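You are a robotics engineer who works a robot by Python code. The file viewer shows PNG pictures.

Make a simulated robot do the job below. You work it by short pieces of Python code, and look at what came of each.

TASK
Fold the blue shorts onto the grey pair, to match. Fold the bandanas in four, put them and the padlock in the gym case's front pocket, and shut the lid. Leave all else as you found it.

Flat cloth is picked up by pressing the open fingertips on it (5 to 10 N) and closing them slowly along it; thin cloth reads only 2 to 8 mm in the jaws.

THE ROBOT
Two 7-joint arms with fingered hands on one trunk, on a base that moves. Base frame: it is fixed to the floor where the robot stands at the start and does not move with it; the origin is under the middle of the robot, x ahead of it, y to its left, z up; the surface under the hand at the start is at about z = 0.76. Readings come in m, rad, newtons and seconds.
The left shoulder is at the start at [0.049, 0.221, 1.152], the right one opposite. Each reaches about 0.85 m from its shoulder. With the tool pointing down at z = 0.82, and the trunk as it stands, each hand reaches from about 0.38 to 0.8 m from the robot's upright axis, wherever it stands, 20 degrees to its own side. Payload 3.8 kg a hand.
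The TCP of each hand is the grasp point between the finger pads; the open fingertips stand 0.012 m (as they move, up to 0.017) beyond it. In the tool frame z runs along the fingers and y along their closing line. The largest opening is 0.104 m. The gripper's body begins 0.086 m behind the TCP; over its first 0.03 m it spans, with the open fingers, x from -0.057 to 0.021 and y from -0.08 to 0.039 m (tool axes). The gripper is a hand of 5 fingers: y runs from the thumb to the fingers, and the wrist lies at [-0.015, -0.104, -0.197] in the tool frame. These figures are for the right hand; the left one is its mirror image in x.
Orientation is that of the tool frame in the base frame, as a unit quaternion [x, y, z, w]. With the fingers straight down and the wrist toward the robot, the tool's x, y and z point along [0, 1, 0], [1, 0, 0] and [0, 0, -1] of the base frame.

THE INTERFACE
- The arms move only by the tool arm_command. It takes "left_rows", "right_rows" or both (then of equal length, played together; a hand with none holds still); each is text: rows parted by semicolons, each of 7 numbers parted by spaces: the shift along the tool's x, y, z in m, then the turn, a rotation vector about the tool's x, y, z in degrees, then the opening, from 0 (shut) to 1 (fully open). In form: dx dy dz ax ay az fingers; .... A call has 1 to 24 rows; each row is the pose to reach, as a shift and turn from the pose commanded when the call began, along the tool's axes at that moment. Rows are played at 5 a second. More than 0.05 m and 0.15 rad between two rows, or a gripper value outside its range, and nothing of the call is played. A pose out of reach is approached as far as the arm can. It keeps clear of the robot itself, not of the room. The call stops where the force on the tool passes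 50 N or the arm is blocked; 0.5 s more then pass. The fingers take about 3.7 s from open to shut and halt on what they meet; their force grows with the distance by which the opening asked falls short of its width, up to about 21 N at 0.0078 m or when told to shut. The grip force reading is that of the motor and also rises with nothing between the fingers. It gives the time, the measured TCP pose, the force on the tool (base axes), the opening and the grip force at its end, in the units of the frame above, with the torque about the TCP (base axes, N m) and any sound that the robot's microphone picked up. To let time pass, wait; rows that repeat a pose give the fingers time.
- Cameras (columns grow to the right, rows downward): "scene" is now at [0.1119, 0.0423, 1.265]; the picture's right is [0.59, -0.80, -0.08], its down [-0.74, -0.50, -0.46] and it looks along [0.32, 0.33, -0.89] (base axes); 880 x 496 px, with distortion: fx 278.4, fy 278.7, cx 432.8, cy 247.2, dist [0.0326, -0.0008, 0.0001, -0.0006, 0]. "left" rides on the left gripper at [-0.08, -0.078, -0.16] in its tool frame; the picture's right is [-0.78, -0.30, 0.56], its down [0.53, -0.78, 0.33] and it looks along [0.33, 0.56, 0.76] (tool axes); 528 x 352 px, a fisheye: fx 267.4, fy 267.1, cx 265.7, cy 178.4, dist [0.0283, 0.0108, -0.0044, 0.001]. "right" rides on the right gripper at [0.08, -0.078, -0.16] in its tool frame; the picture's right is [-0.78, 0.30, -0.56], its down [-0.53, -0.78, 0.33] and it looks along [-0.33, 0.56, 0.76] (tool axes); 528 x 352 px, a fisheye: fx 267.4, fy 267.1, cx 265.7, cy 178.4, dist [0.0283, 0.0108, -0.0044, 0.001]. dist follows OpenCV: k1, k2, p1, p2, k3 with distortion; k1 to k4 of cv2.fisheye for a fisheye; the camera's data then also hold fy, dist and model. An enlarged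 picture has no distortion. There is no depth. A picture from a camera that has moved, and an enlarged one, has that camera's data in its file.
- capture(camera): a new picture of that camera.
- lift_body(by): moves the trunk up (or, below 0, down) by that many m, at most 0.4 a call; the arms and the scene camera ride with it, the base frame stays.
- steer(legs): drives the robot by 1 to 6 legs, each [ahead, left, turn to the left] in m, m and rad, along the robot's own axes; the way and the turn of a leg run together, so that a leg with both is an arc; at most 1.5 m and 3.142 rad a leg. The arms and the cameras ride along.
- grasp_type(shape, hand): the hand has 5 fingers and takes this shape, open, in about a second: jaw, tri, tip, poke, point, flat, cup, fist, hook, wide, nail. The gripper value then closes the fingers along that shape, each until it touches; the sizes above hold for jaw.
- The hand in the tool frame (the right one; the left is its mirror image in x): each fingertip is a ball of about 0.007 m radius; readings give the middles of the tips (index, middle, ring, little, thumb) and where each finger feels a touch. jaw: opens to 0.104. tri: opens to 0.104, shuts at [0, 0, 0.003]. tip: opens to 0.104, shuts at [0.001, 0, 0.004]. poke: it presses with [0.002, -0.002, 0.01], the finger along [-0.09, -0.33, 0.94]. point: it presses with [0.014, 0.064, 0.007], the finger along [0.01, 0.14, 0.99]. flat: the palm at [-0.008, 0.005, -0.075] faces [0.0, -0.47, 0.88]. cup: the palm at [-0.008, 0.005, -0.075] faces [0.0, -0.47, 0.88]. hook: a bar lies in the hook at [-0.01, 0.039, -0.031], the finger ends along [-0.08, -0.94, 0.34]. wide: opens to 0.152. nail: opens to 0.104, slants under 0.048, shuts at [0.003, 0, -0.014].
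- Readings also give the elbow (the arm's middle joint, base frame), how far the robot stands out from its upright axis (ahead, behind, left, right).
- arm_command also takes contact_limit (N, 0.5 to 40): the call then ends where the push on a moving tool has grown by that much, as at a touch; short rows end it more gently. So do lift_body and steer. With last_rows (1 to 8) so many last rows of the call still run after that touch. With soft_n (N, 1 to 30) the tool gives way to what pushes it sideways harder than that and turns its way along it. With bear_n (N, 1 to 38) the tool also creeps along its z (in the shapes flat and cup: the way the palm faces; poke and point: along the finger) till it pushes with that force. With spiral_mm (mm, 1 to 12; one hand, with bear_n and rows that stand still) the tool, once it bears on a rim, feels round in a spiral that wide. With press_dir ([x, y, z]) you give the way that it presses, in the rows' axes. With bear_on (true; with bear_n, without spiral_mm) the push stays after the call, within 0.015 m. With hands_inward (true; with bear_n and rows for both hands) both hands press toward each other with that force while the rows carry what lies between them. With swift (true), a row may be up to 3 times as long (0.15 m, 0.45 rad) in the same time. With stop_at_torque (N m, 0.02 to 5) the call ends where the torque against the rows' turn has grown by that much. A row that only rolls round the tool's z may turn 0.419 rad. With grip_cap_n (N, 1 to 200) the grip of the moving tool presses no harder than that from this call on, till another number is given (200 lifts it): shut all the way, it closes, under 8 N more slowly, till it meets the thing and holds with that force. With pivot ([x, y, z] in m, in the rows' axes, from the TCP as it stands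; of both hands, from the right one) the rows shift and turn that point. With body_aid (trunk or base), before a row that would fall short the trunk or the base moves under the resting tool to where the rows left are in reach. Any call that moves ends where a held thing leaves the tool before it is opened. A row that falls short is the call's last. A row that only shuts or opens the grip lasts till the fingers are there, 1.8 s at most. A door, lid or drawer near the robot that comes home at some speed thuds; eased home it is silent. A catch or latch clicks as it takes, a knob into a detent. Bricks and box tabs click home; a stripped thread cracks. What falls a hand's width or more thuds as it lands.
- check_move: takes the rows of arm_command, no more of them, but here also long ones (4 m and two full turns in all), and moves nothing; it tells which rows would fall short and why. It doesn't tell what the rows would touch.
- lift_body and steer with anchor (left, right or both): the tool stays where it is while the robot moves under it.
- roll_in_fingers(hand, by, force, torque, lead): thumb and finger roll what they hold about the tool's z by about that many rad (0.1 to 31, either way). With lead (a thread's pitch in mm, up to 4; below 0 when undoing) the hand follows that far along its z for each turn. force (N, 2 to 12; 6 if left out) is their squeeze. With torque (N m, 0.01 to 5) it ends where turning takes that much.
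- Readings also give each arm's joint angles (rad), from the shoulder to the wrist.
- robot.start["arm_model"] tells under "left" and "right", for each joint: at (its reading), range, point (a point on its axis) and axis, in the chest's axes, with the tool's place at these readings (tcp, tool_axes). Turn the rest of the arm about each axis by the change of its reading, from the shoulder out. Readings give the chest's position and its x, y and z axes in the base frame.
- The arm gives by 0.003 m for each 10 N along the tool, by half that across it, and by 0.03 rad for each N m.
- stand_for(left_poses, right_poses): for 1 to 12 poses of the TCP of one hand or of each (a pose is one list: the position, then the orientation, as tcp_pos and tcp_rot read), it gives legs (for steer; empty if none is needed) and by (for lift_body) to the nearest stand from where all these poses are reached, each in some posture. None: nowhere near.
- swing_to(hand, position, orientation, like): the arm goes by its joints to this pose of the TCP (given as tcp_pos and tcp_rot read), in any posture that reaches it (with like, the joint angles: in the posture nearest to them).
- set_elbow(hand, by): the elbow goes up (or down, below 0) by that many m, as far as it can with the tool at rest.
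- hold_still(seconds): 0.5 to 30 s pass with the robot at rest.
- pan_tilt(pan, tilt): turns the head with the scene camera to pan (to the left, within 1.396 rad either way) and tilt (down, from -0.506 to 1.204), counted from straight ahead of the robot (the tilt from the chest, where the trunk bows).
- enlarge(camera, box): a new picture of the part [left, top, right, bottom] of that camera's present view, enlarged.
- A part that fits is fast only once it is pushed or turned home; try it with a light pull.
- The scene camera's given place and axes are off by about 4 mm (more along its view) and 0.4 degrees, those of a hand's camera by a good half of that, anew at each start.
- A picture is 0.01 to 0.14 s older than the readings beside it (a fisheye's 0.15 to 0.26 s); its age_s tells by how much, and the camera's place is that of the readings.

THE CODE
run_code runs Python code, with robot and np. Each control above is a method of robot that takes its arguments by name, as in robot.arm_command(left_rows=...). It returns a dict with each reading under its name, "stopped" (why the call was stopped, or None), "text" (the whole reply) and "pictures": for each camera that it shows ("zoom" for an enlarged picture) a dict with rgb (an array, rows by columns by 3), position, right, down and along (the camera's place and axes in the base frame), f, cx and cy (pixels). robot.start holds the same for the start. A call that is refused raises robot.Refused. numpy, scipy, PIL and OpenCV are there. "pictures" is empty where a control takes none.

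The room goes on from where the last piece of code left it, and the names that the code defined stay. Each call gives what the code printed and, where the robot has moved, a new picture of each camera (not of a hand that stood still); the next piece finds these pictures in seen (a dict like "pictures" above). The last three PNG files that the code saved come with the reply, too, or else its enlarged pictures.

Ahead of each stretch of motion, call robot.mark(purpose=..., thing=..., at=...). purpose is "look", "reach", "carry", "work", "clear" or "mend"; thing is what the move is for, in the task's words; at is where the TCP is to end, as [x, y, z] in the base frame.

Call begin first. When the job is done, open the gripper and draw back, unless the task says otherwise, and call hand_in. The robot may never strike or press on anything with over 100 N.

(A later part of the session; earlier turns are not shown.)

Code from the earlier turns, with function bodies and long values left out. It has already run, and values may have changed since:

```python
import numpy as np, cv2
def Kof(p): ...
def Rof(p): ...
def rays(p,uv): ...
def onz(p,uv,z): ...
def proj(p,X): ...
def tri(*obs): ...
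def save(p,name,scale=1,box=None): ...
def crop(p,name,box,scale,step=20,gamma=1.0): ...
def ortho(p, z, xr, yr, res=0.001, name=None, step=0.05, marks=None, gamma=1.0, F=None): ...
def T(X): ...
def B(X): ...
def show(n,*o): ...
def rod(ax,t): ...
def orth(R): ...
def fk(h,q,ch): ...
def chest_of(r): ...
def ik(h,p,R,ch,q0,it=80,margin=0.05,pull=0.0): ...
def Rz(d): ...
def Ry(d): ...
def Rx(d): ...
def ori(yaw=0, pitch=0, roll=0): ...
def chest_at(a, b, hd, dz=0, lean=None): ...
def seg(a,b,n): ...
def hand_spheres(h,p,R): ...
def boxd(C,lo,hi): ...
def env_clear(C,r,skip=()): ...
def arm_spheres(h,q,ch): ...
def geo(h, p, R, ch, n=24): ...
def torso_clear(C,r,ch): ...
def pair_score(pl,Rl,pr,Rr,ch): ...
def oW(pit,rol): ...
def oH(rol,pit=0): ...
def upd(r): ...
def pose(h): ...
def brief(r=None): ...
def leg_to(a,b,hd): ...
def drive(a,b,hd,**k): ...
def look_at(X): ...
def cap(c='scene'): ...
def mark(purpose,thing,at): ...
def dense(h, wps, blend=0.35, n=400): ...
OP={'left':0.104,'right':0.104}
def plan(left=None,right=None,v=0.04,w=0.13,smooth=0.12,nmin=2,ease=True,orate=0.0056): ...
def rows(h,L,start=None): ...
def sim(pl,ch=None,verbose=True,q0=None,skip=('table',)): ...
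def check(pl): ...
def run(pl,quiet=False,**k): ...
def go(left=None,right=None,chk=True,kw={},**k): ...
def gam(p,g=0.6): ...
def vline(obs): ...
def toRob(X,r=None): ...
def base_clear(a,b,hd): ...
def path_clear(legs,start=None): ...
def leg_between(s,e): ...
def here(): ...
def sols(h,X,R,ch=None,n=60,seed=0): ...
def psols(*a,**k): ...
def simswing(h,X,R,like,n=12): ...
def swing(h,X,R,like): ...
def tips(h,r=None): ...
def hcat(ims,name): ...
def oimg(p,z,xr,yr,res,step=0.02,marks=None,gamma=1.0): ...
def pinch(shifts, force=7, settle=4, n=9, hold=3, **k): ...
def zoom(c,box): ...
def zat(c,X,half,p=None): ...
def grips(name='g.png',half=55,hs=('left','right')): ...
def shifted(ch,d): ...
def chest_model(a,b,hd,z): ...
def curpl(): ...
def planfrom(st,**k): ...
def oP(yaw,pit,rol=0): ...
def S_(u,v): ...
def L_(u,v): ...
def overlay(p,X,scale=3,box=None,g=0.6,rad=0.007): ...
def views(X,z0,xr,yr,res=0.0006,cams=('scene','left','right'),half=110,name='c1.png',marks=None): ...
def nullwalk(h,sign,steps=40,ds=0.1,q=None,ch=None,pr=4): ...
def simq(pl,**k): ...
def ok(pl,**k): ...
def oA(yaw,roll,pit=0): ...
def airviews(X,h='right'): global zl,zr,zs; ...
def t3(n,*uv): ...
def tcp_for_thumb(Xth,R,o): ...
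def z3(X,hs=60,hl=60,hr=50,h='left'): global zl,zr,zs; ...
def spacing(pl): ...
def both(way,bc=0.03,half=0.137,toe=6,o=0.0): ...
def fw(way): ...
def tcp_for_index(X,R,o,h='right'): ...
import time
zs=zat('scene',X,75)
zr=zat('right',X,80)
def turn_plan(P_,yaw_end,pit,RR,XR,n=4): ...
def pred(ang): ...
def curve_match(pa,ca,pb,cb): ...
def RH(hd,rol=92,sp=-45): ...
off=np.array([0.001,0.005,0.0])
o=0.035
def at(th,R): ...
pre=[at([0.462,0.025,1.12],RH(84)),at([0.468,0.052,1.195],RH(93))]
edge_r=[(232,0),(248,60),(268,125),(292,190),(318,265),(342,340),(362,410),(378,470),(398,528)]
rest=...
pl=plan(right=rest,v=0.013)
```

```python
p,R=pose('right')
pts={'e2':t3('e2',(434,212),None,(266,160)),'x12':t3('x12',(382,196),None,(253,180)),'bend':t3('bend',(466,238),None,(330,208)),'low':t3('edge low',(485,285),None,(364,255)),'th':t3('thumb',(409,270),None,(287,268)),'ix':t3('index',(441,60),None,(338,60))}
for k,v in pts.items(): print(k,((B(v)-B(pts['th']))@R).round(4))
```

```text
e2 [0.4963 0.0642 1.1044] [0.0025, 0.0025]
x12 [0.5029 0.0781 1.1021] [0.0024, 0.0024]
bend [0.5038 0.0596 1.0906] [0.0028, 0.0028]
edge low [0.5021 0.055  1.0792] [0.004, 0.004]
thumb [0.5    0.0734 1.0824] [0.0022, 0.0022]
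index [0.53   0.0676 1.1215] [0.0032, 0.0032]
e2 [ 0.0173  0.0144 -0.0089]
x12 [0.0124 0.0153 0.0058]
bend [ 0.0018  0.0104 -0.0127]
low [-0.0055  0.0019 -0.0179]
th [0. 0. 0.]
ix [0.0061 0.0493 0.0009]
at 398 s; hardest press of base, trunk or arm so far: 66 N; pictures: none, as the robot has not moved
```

```python
p0,R=pose('right'); s=-0.012*R[:,1]+0.006*R[:,2]+np.array([0,0,-0.007]); n=8
pl={'right':[(p0+s*min(1,(i+1)/(n-1)),R,0.035*(1-(i+1)/n)) for i in range(n)]+[(p0+s,R,0.0)]*2}
mark('reach','orange bandana',T(p0+s)); run(pl)
z3(np.array([0.505,0.07,1.085]),50,60,60,h='right')
```

```text
t 400.4 stopped: None
  left T [0.4698 0.0803 1.3043] z [ 0.31  0.01 -0.95] y [-0.9  -0.31 -0.3 ] F [ 0.4  1.2 -0.6] open 0.0018 grip 21.4 elbow [0.28 0.3  1.41] q [ 2.11  0.6  -1.62  1.37  2.32 -1.94 -1.91]
  right T [0.5079 0.0693 1.0841] z [0.17 0.98 0.03] y [ 0.69 -0.14  0.71] F [-0.8 -1.2 -2. ] open 0.0039 grip 21.3 elbow [ 0.25 -0.38  1.1 ] q [ 0.82  0.44 -1.45  1.48  1.13  0.76  0.64]
  robot T [ 0.034 -0.063] hd -0.4 chest z 1.2906 lean 1.5
  > right joints allow a turn about the tool's z of: [1.222, -6.283]
  > hardest press of base, trunk or arm so far: 66 N
  > stops so far: 2
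[[0.508  0.0725 1.094 ]
 [0.5225 0.0698 1.0834]
 [0.5082 0.0681 1.083 ]]
[[429.0, 211.0], [461.0, 205.0], [455.0, 250.0]] [ 0.131 -0.05   1.435]
[[239.0, 251.0], [249.0, 286.0], [235.0, 249.0]] [0.467 0.179 1.472]
[[253.0, 205.0], [336.0, 237.0], [291.0, 256.0]] [ 0.37  -0.07   1.081]
at 401 s; hardest press of base, trunk or arm so far: 66 N; pictures: scene, right, c1.png, c2.png, c3.png
```

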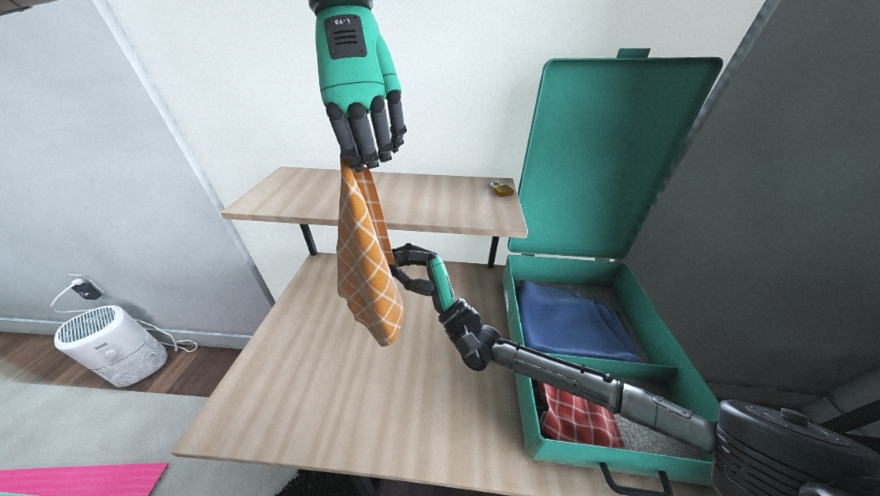

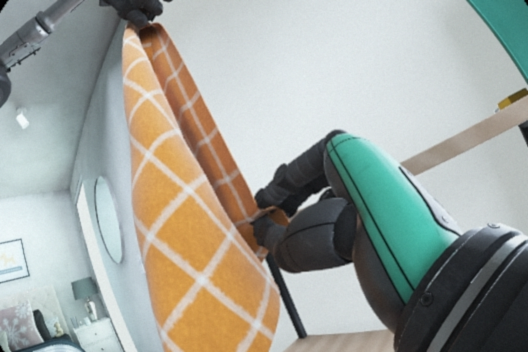

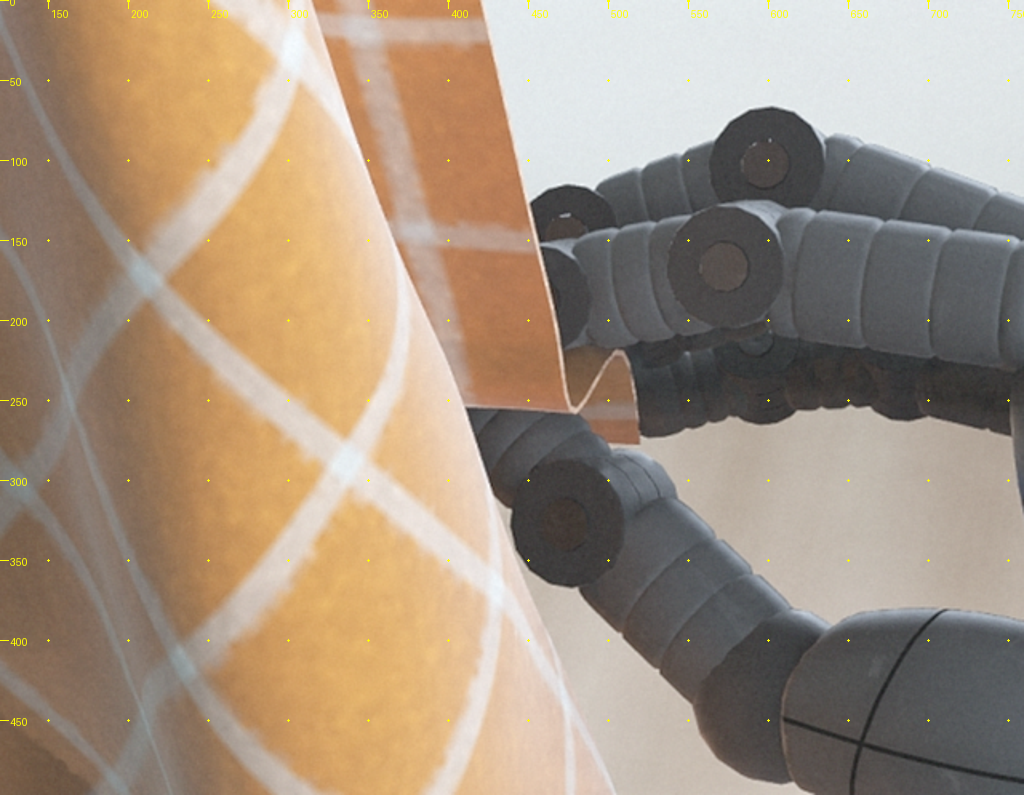

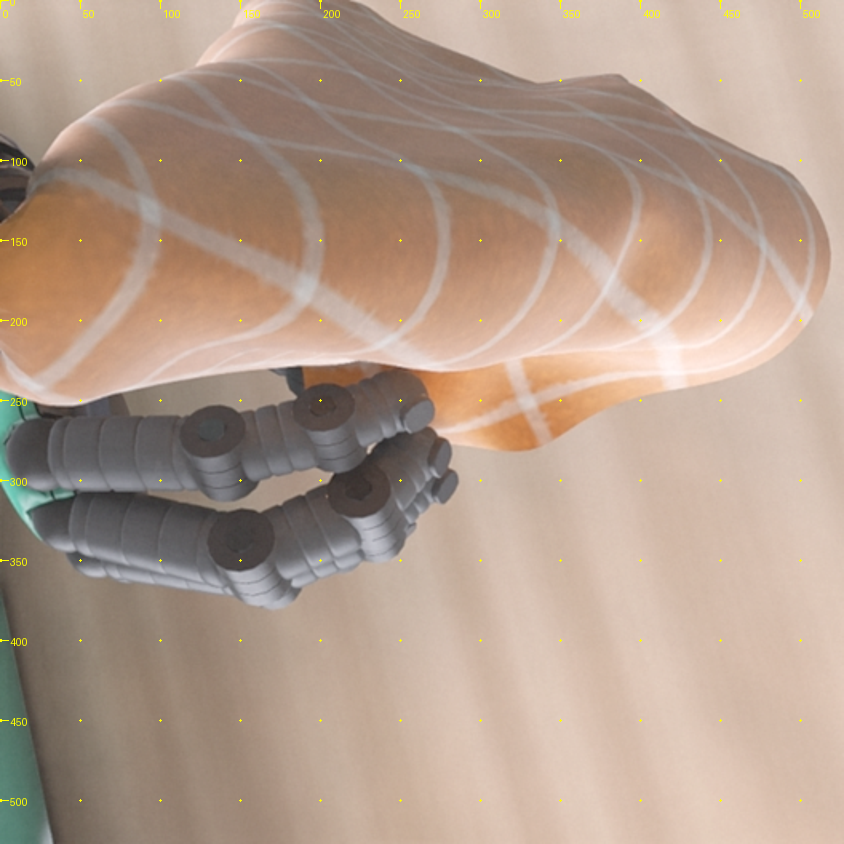

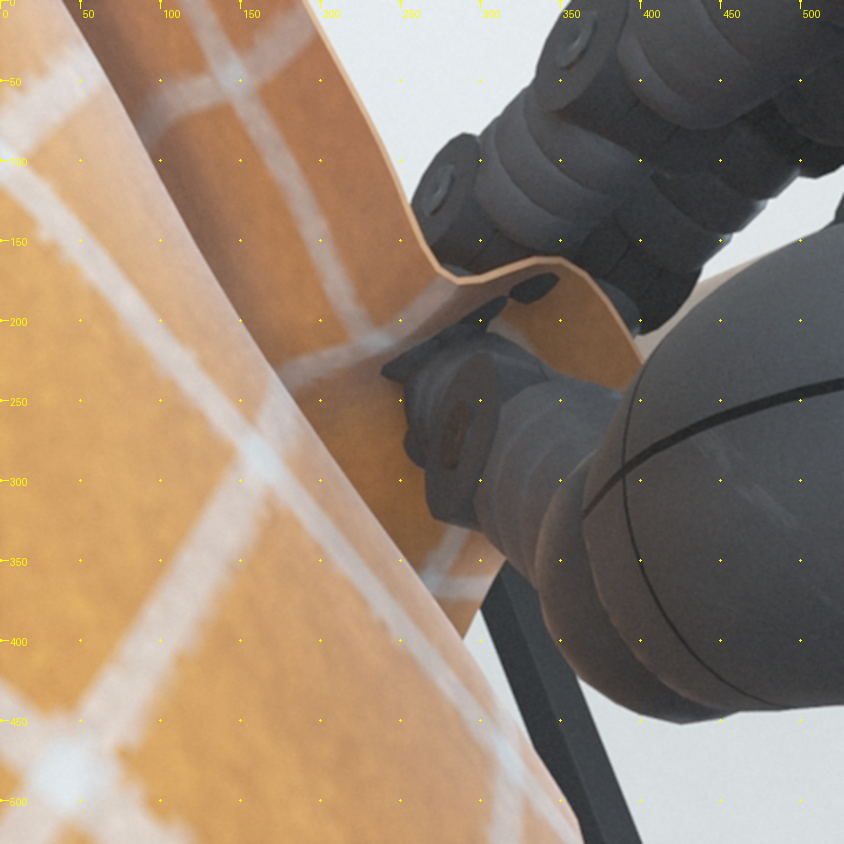

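```python
cands={}
for k,(R1,R2,R3) in enumerate([(RH(88,85,-38),oA(8,62)@Rz(-20),oA(10,22,-3)),(RH(84,80,-42),oA(2,55)@Rz(-25),oA(8,20,-3)),(RH(90,80,-35),oA(8,55)@Rz(-12),oA(10,20,-3))]):
    L=[([0.465,0.10,1.27],oP(-118,16),0.0),([0.455,0.125,1.19],oP(-68,10),0.0),([0.43,0.145,1.10],oP(-28,-2),0.0),([0.378,0.150,1.065],oP(-10,-18),0.0)]
    R_=[([0.505,0.02,1.082],R1,0.0),([0.485,-0.045,1.075],R2,0.0),([0.435,-0.075,1.07],R3,0.0),([0.378,-0.080,1.065],oP(10,-18),0.0)]
    pl=plan(left=L,right=R_,w=0.11); print(k,spacing(pl).max(),spacing(pl).min()); sim(pl); cands[k]=pl
    l,r=both([(0.378,1.02,-18),(0.55,0.865,-12),(0.66,0.80,3),(0.56,0.85,14),(0.42,0.785,28)],bc=0.04,half=0.122,toe=9)
    sim(plan(left=L+l,right=R_+r,w=0.11))
```

```text
0 0.23 0.2
29 rows {'left env': (0.149, 'shelf', 22.0), 'left err': (-0.0, 0.0), 'left torso': (0.126, 0.0), 'right env': (0.068, 'shelf', 7.0), 'right err': (-0.0001, 1.0), 'right torso': (0.098, 0.0), 'arms': (0.04, 28.0)} {'left': array([ 2.04,  1.34, -2.05,  2.36,  1.38, -1.2 ,  0.89]), 'right': array([ 1.67,  0.67, -1.66,  2.19,  1.27, -1.39,  1.4 ])}
45 rows {'left env': (0.051, 'shelf', 35.0), 'left err': (-0.0001, 36.0), 'left torso': (0.112, 44.0), 'right env': (0.051, 'shelf', 35.0), 'right err': (-0.0002, 17.0), 'right torso': (0.06, 44.0), 'arms': (0.048, 27.0)} {'left': array([ 0.65,  1.06, -1.76,  1.84, -0.88, -0.96,  2.1 ]), 'right': array([ 0.92,  0.43, -2.09,  1.7 , -0.47, -1.37,  2.02])}
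1 0.23 0.2
28 rows {'left env': (0.149, 'shelf', 21.0), 'left err': (-0.0, 0.0), 'left torso': (0.126, 0.0), 'right env': (0.07, 'shelf', 0.0), 'right err': (-0.0002, 2.0), 'right torso': (0.098, 0.0), 'arms': (0.04, 27.0)} {'left': array([ 2.04,  1.34, -2.05,  2.36,  1.38, -1.2 ,  0.89]), 'right': array([ 1.08,  0.57, -1.11,  2.19,  0.98, -1.79,  1.21])}
45 rows {'left env': (0.051, 'shelf', 35.0), 'left err': (-0.0001, 36.0), 'left torso': (0.112, 44.0), 'right env': (0.051, 'shelf', 35.0), 'right err': (-0.0002, 2.0), 'right torso': (0.054, 44.0), 'arms': (0.047, 26.0)} {'left': array([ 0.65,  1.06, -1.76,  1.84, -0.88, -0.96,  2.1 ]), 'right': array([ 0.46,  0.53, -1.53,  1.7 , -0.75, -1.15,  1.69])}
2 0.23 0.2
28 rows {'left env': (0.149, 'shelf', 21.0), 'left err': (-0.0, 0.0), 'left torso': (0.126, 0.0), 'right env': (0.066, 'shelf', 7.0), 'right err': (-0.0002, 12.0), 'right torso': (0.098, 0.0), 'arms': (0.04, 27.0)} {'left': array([ 2.04,  1.34, -2.05,  2.36,  1.38, -1.2 ,  0.89]), 'right': array([ 1.32,  0.65, -1.34,  2.19,  1.12, -1.61,  1.31])}
45 rows {'left env': (0.051, 'shelf', 35.0), 'left err': (-0.0001, 36.0), 'left torso': (0.112, 44.0), 'right env': (0.051, 'shelf', 35.0), 'right err': (-0.0002, 12.0), 'right torso': (0.06, 44.0), 'arms': (0.047, 26.0)} {'left': array([ 0.65,  1.06, -1.76,  1.84, -0.88, -0.96,  2.1 ]), 'right': array([ 0.66,  0.52, -1.78,  1.7 , -0.64, -1.25,  1.82])}
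at 401 s; hardest press of base, trunk or arm so far: 66 N; pictures: none, as the robot has not moved
```

```python
pl=cands[1]; h1={h:pl[h][:14] for h in pl}; h2={h:pl[h][14:] for h in pl}
if check(h1):
    mark('work','orange bandana',[0.378,-0.08,1.065]); run(h1,quiet=True)
    if ok(h2):
        run(h2); time.sleep(2)
        a=zat('scene',[0.38,0.03,0.95],190); hcat([gam(a,0.85)],'c1.png'); grips()
```

```text
check: every row is in reach
14 rows {'left env': (0.149, 'shelf', 7.0), 'left err': (-0.0, 0.0), 'left torso': (0.169, 5.0), 'right env': (0.084, 'shelf', 0.0), 'right err': (-0.0002, 2.0), 'right torso': (0.124, 13.0), 'arms': (0.04, 13.0)} {'left': array([ 2.06,  1.34, -2.08,  2.36,  1.38, -1.2 ,  0.89]), 'right': array([ 1.06,  0.57, -1.1 ,  2.19,  0.97, -1.79,  1.21])}
check: every row is in reach
t 408.7 stopped: None
  left T [0.3782 0.1504 1.065 ] z [-0.31  0.01 -0.95] y [ 0.94 -0.17 -0.3 ] F [ 0.6 -0.1 -0.5] open 0.0014 grip 21.0 elbow [0.14 0.44 1.32] q [ 2.06  1.34 -2.08  2.36  1.38 -1.2   0.9 ]
  right T [ 0.3776 -0.0805  1.065 ] z [-0.31 -0.   -0.95] y [ 0.94  0.18 -0.31] F [-1.1  0.6 -0.8] open 0.0016 grip 20.7 elbow [ 0.28 -0.42  1.18] q [ 1.1   0.58 -1.13  2.19  1.   -1.77  1.22]
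  robot T [ 0.034 -0.063] hd -0.4 chest z 1.2911 lean 1.5
  > left joints allow a turn about the tool's z of: [3.665, -2.443]
  > right joints allow a turn about the tool's z of: [2.443, -3.84]
  > hardest press of base, trunk or arm so far: 66 N
  > stops so far: 2
at 410 s; hardest press of base, trunk or arm so far: 66 N; pictures: scene, right, left, c1.png, g.png
```

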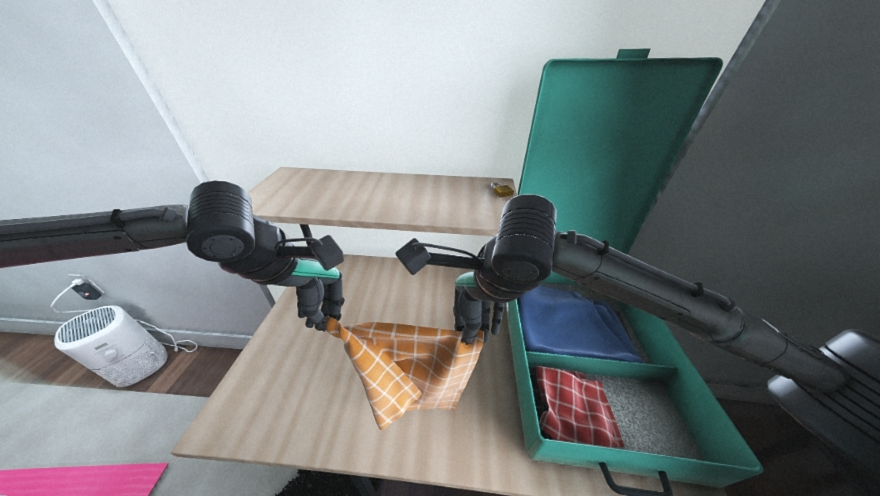

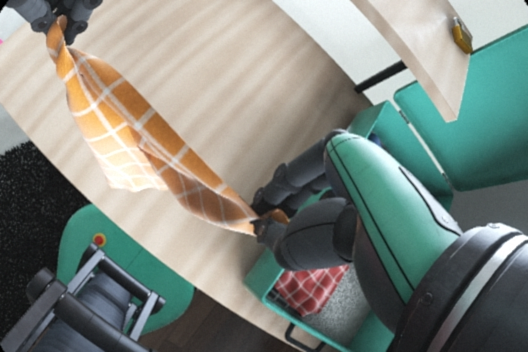

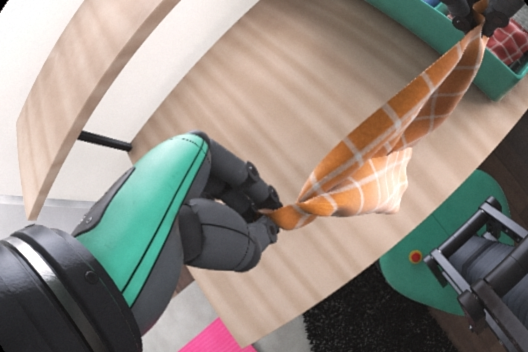

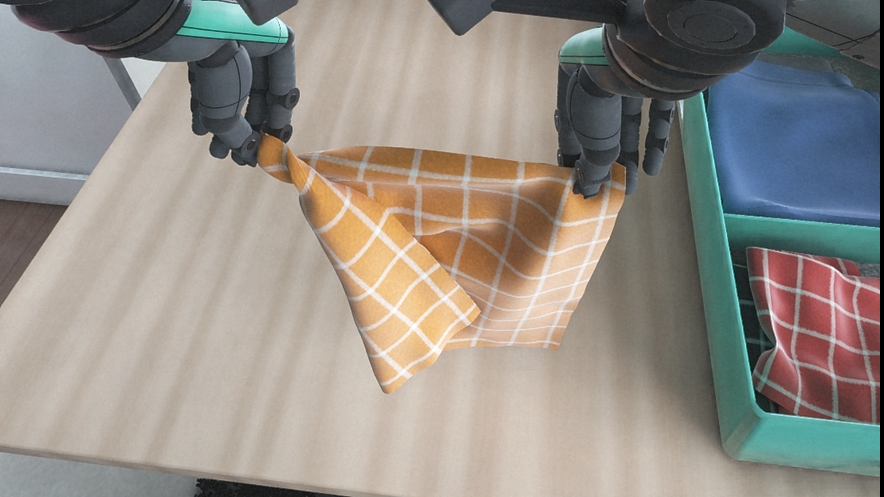

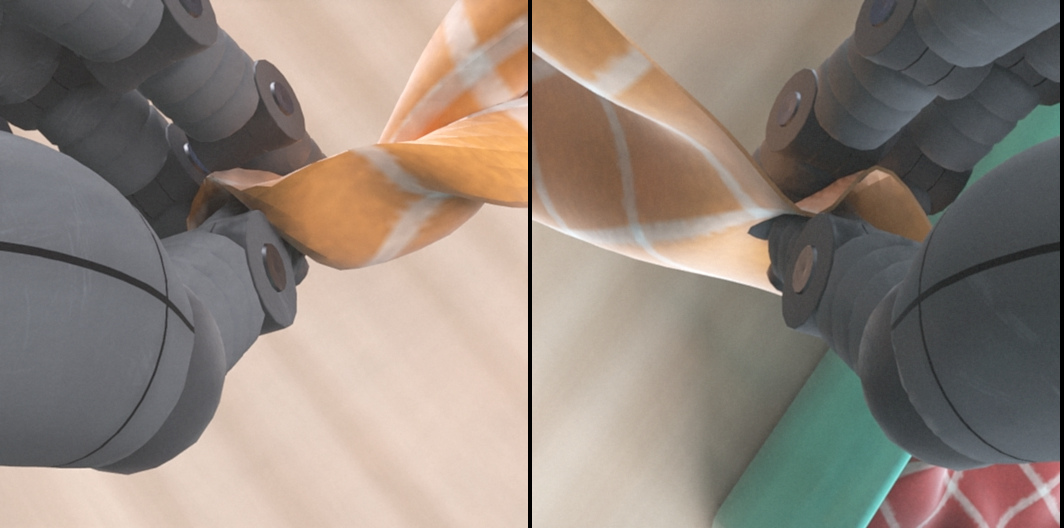

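```python
L=[([0.42,0.135,1.05],oA(-2,-25,-8),0.0),([0.46,0.075,1.04],oA(5,-55),0.0)]
R_=[([0.44,-0.06,1.15],oP(-5,0,-4),0.0),([0.48,-0.035,1.235],oP(-25,8,-10),0.0)]
pl=plan(left=L,right=R_,v=0.025); print(spacing(pl))
rel=[([0.46,0.078,1.038],oA(5,-55),0.035),([0.45,0.135,1.05],oA(8,-62),0.035)]
sim(plan(left=L+rel,right=R_+[R_[-1]]*2)); sim(pl); nullwalk('left',-1,steps=22,pr=3,q=sim(pl,verbose=False)['left'])
```

```text
[0.23  0.226 0.22  0.218 0.217 0.216 0.213 0.214 0.219 0.224 0.225]
18 rows {'left env': (0.126, 'shelf', 9.0), 'left err': (-0.0002, 14.0), 'left torso': (0.183, 0.0), 'right env': (0.168, 'shelf', 3.0), 'right err': (-0.0001, 9.0), 'right torso': (0.074, 10.0), 'arms': (0.039, 0.0)} {'left': array([ 1.58,  1.59, -2.09,  2.17,  0.27,  0.09,  2.21]), 'right': array([ 1.96,  0.17, -1.56,  1.73,  1.15, -1.96,  1.79])}
11 rows {'left env': (0.126, 'shelf', 9.0), 'left err': (-0.0001, 6.0), 'left torso': (0.183, 0.0), 'right env': (0.168, 'shelf', 4.0), 'right err': (-0.0, 0.0), 'right torso': (0.074, 10.0), 'arms': (0.039, 0.0)} {'left': array([ 1.44,  1.41, -1.91,  2.2 ,  0.46, -0.15,  2.01]), 'right': array([ 1.96,  0.17, -1.56,  1.73,  1.15, -1.96,  1.79])}
[ 1.39  1.41 -1.85  2.2   0.5  -0.15  1.96] [0.12 0.45 1.27] 0.0001
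[ 1.22  1.42 -1.67  2.2   0.61 -0.17  1.83] [0.12 0.45 1.26] 0.0
[ 1.04  1.42 -1.49  2.2   0.71 -0.18  1.72] [0.11 0.45 1.25] 0.0001
[ 0.85  1.41 -1.29  2.2   0.79 -0.2   1.62] [0.11 0.45 1.25] 0.0
[ 0.67  1.4  -1.09  2.2   0.87 -0.22  1.52] [0.11 0.45 1.24] 0.0002
[ 0.48  1.38 -0.89  2.2   0.94 -0.25  1.43] [0.1  0.44 1.23] 0.0
[ 0.3   1.34 -0.7   2.2   1.   -0.29  1.32] [0.1  0.44 1.21] 0.0
[ 0.13  1.28 -0.5   2.2   1.07 -0.35  1.21] [0.09 0.44 1.2 ] 0.0
at 410 s; hardest press of base, trunk or arm so far: 66 N; pictures: none, as the robot has not moved
```

```python
if check(pl):
    mark('mend','orange bandana',[0.46,0.075,1.04]); run(pl,quiet=True)
    pl=plan(left=rel,v=0.025)
    if check(pl):
        run(pl); time.sleep(3)
        z3(np.array([0.48,0.0,1.08]),130,150,130,h='left')
```

```text
check: every row is in reach
check: every row is in reach
t 415.5 stopped: None
  left T [0.4502 0.1362 1.0495] z [ 0.12 -0.87 -0.47] y [ 0.99  0.14 -0.  ] F [ 1.   0.9 -0.4] open 0.0336 grip 0.1 elbow [0.07 0.46 1.28] q [ 1.45  1.6  -1.96  2.17  0.23  0.08  2.26]
  right T [ 0.4805 -0.0348  1.2357] z [ 0.14 -0.17 -0.98] y [ 0.9 -0.4  0.2] F [ 0.2 -0.3  0.6] open 0.0016 grip 20.8 elbow [ 0.31 -0.3   1.41] q [ 2.03  0.17 -1.62  1.73  1.22 -1.9   1.81]
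  robot T [ 0.034 -0.063] hd -0.4 chest z 1.2902 lean 1.5
  > left joints allow a turn about the tool's z of: [0.0, 0.0]
  > hardest press of base, trunk or arm so far: 66 N
  > stops so far: 2
[[0.475  0.133  1.0532]
 [0.4741 0.1412 1.0376]
 [0.4263 0.1296 1.0488]]
[[199.0, 274.0], [189.0, 294.0], [177.0, 350.0]] [ 0.131 -0.049  1.434]
[[43.0, 251.0], [25.0, 263.0], [58.0, 317.0]] [0.359 0.227 1.196]
[[104.0, 256.0], [85.0, 263.0], [72.0, 354.0]] [0.422 0.095 1.369]
at 419 s; hardest press of base, trunk or arm so far: 66 N; pictures: scene, right, left, c1.png, c2.png, c3.png
```

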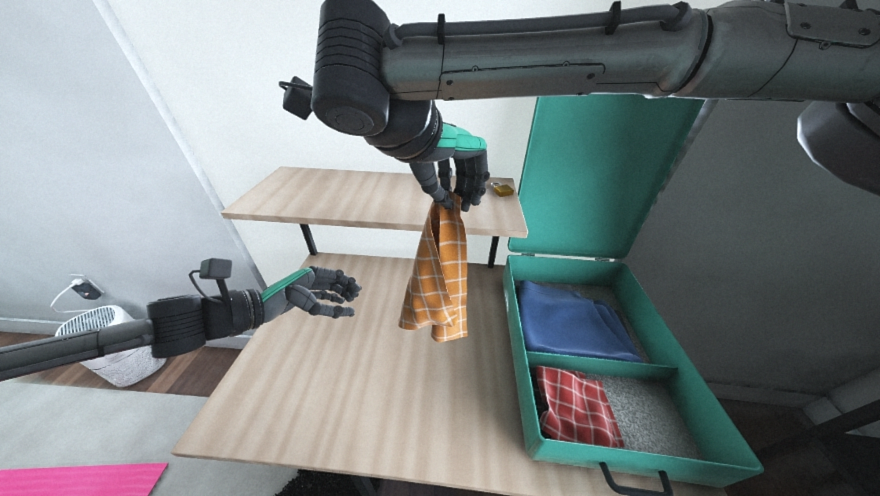

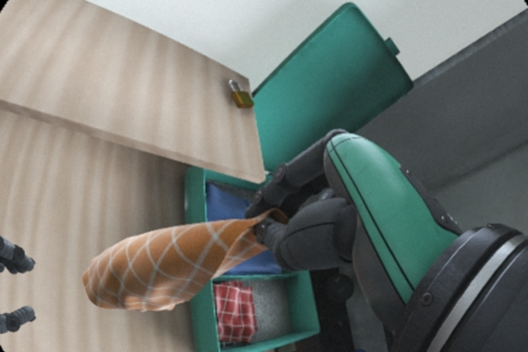

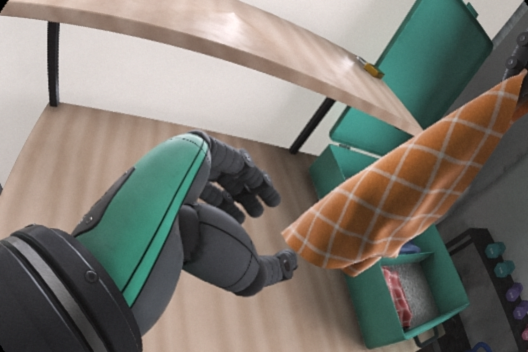

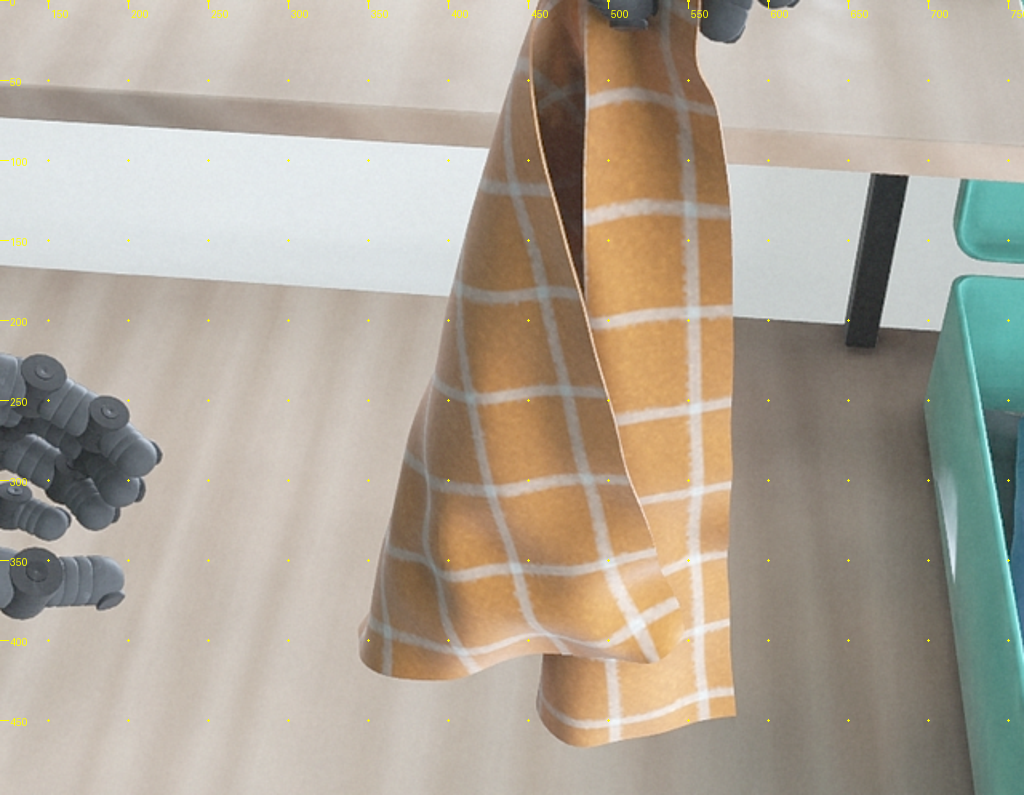

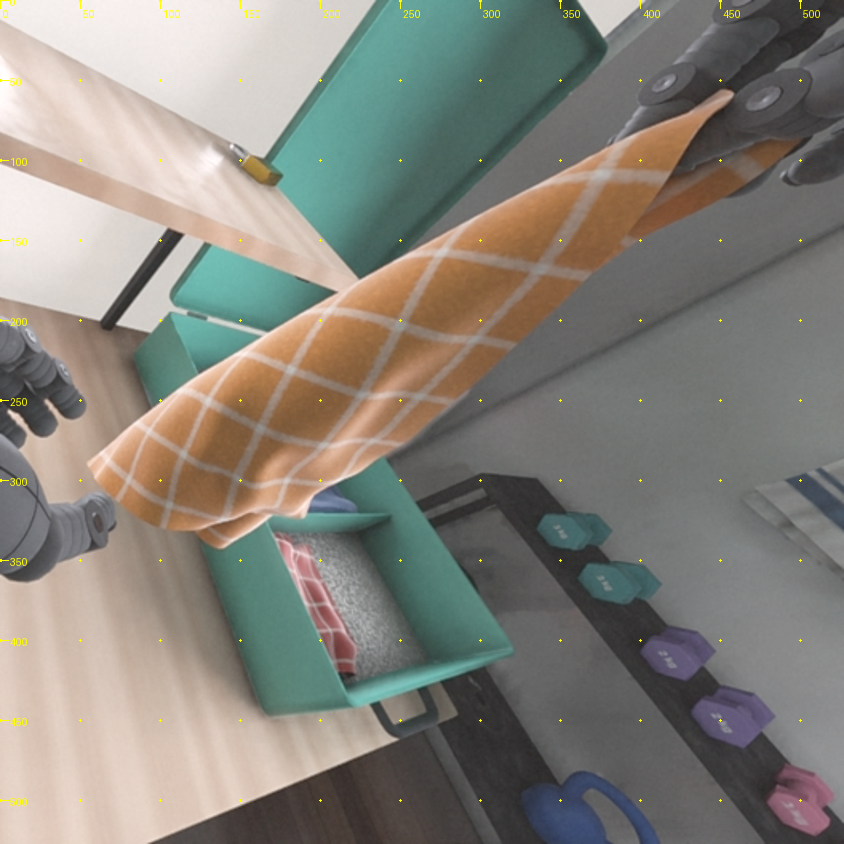

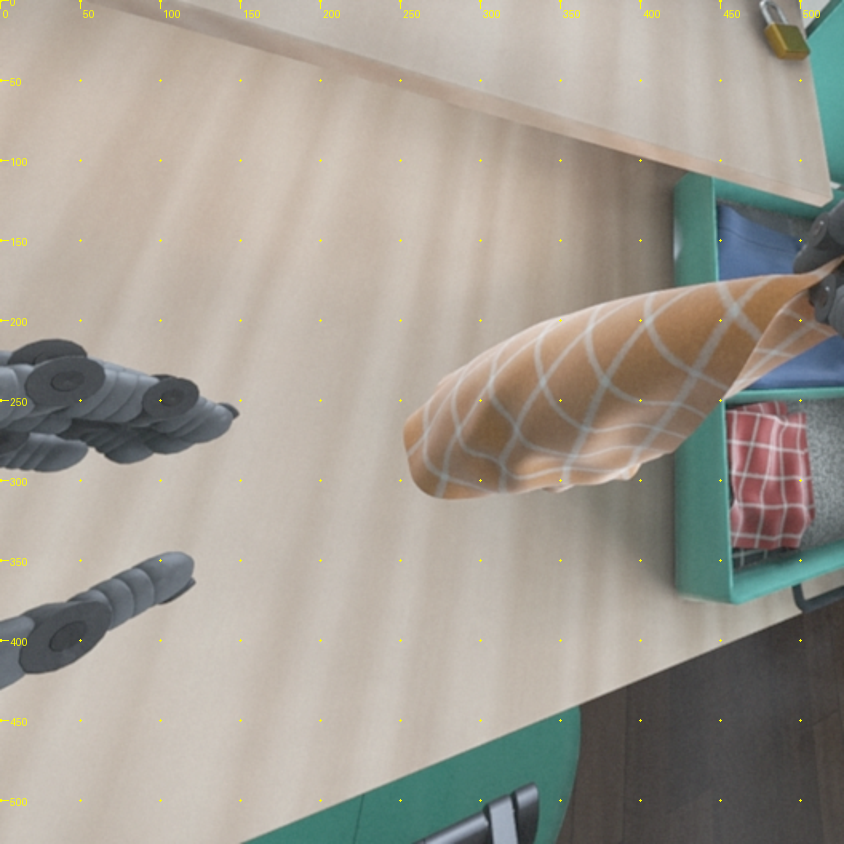

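```python
X=np.array([0.45,-0.03,1.0])
zs=zat('scene',X,55); zl=zat('left',X,45); zr=zat('right',X,45)
crop(zs,'c1.png',(120,0,760,497),1.6,step=50,gamma=0.9); crop(zl,'c2.png',(0,0,528,528),1.6,step=50,gamma=0.8); crop(zr,'c3.png',(0,0,528,528),1.6,step=50,gamma=0.8)
```

```text
at 419 s; hardest press of base, trunk or arm so far: 66 N; pictures: c1.png, c2.png, c3.png
```

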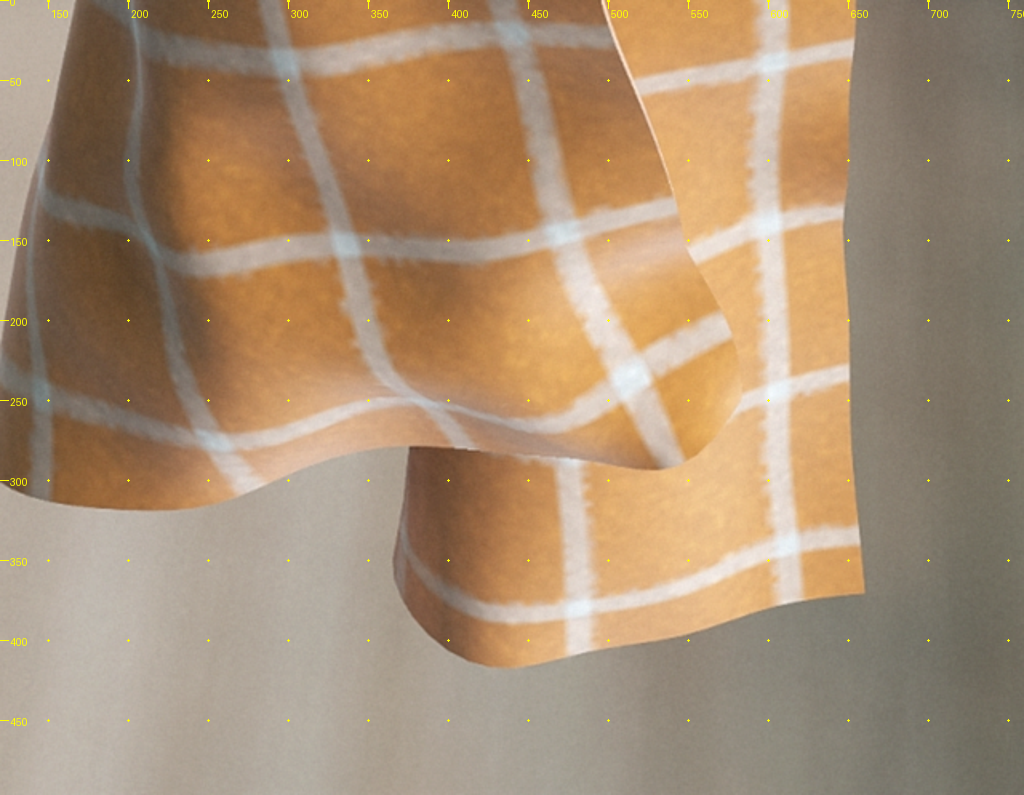

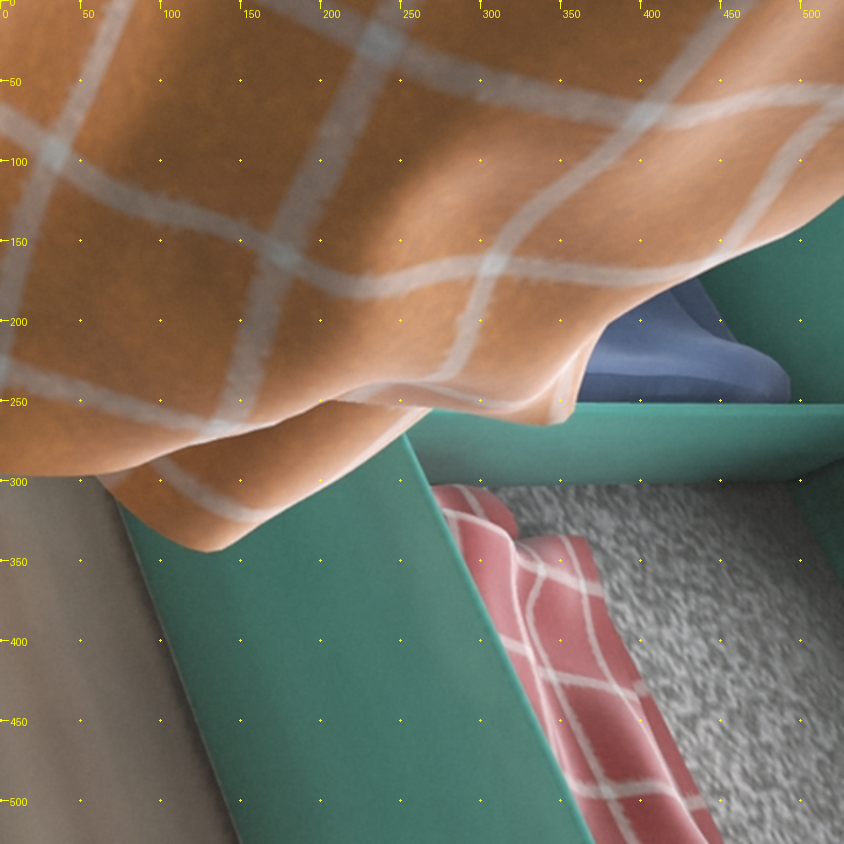

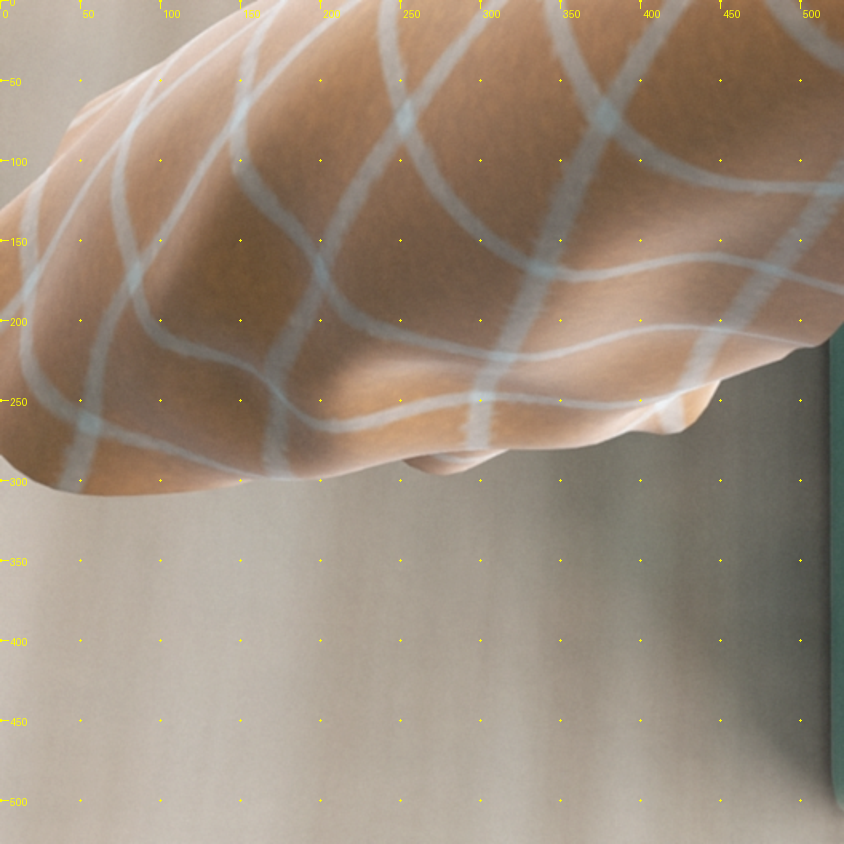

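```python
X=np.array([0.47,-0.02,1.15])
zs=zat('scene',X,70); zl=zat('left',X,70); zr=zat('right',X,70)
crop(zs,'c1.png',(220,0,660,497),1.7,step=50,gamma=0.8); crop(zl,'c2.png',(0,0,528,528),1.6,step=50,gamma=0.8); crop(zr,'c3.png',(0,0,528,528),1.6,step=50,gamma=0.8)
```

```text
at 419 s; hardest press of base, trunk or arm so far: 66 N; pictures: c1.png, c2.png, c3.png
```

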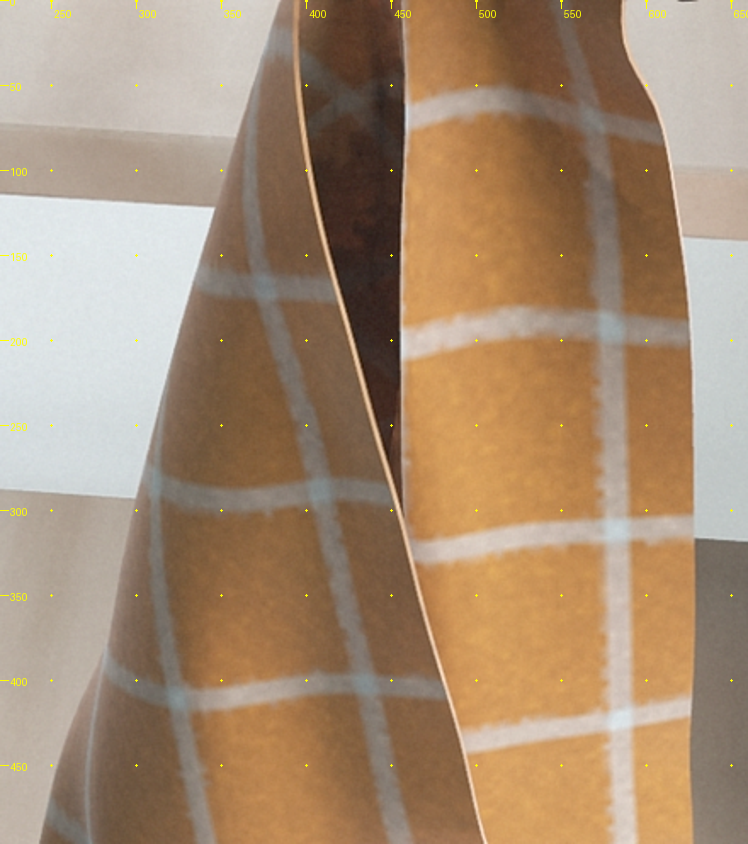

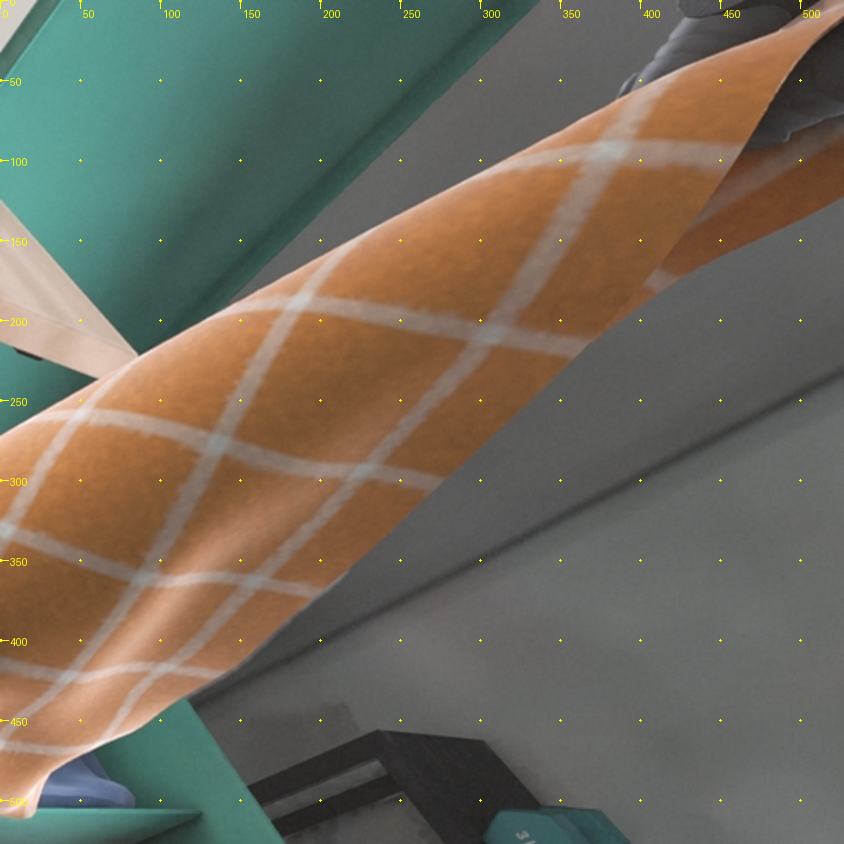

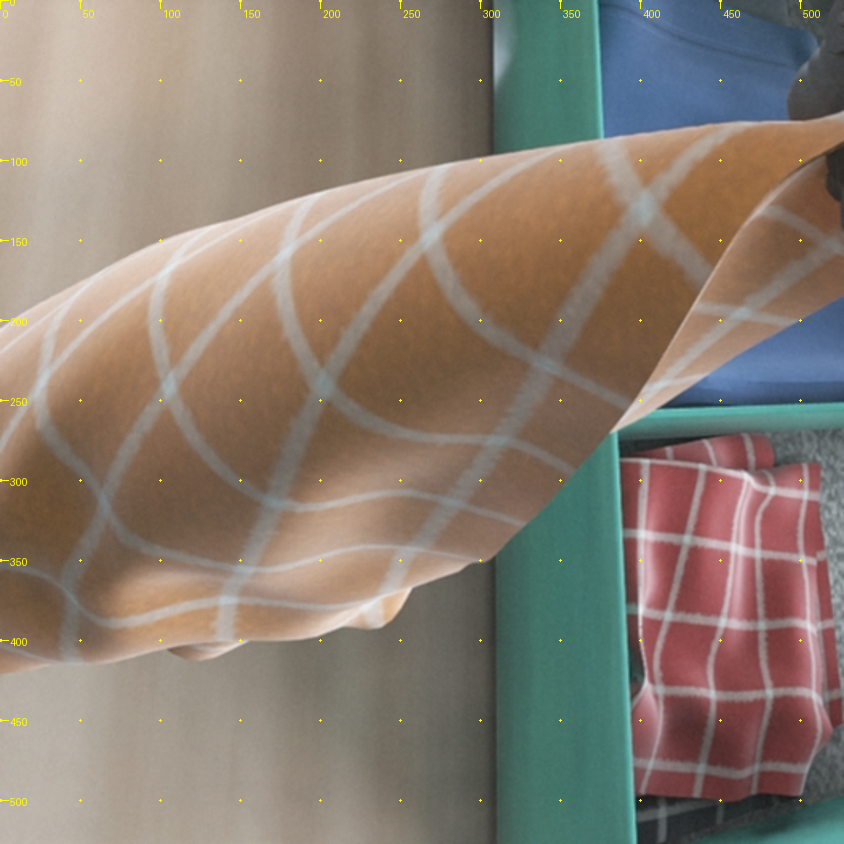

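```python
import inspect
from PIL import Image
ps=cap('scene'); pl_=cap('left'); pr_=cap('right')
Image.fromarray(ps['rgb']).resize((1760,992),Image.LANCZOS).save('s.png')
hcat([gam(pl_,0.75),gam(pr_,0.75)],'h.png')
brief(); print(OP, off, o)
print(tips('right')); print(tips('left'))
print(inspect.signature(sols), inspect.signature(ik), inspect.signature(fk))
```

```text
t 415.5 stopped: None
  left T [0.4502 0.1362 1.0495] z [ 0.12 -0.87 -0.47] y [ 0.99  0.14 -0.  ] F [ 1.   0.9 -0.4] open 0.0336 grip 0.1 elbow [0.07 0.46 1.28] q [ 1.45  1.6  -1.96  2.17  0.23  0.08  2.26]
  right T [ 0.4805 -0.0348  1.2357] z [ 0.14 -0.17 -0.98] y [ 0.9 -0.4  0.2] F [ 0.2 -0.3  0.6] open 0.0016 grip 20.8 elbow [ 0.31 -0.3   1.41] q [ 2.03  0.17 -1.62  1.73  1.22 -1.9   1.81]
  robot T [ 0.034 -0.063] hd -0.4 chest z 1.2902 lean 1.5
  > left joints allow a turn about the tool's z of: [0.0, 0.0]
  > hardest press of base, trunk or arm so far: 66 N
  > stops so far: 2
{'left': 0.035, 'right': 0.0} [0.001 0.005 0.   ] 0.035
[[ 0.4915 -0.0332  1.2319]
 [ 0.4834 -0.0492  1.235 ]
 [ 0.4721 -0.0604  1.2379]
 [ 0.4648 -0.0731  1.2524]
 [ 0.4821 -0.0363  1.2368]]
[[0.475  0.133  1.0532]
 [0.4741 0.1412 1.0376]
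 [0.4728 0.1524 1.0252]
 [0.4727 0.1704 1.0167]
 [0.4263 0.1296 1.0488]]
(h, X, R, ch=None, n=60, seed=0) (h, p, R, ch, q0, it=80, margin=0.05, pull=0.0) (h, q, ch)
at 419 s; hardest press of base, trunk or arm so far: 66 N; pictures: s.png, h.png
```

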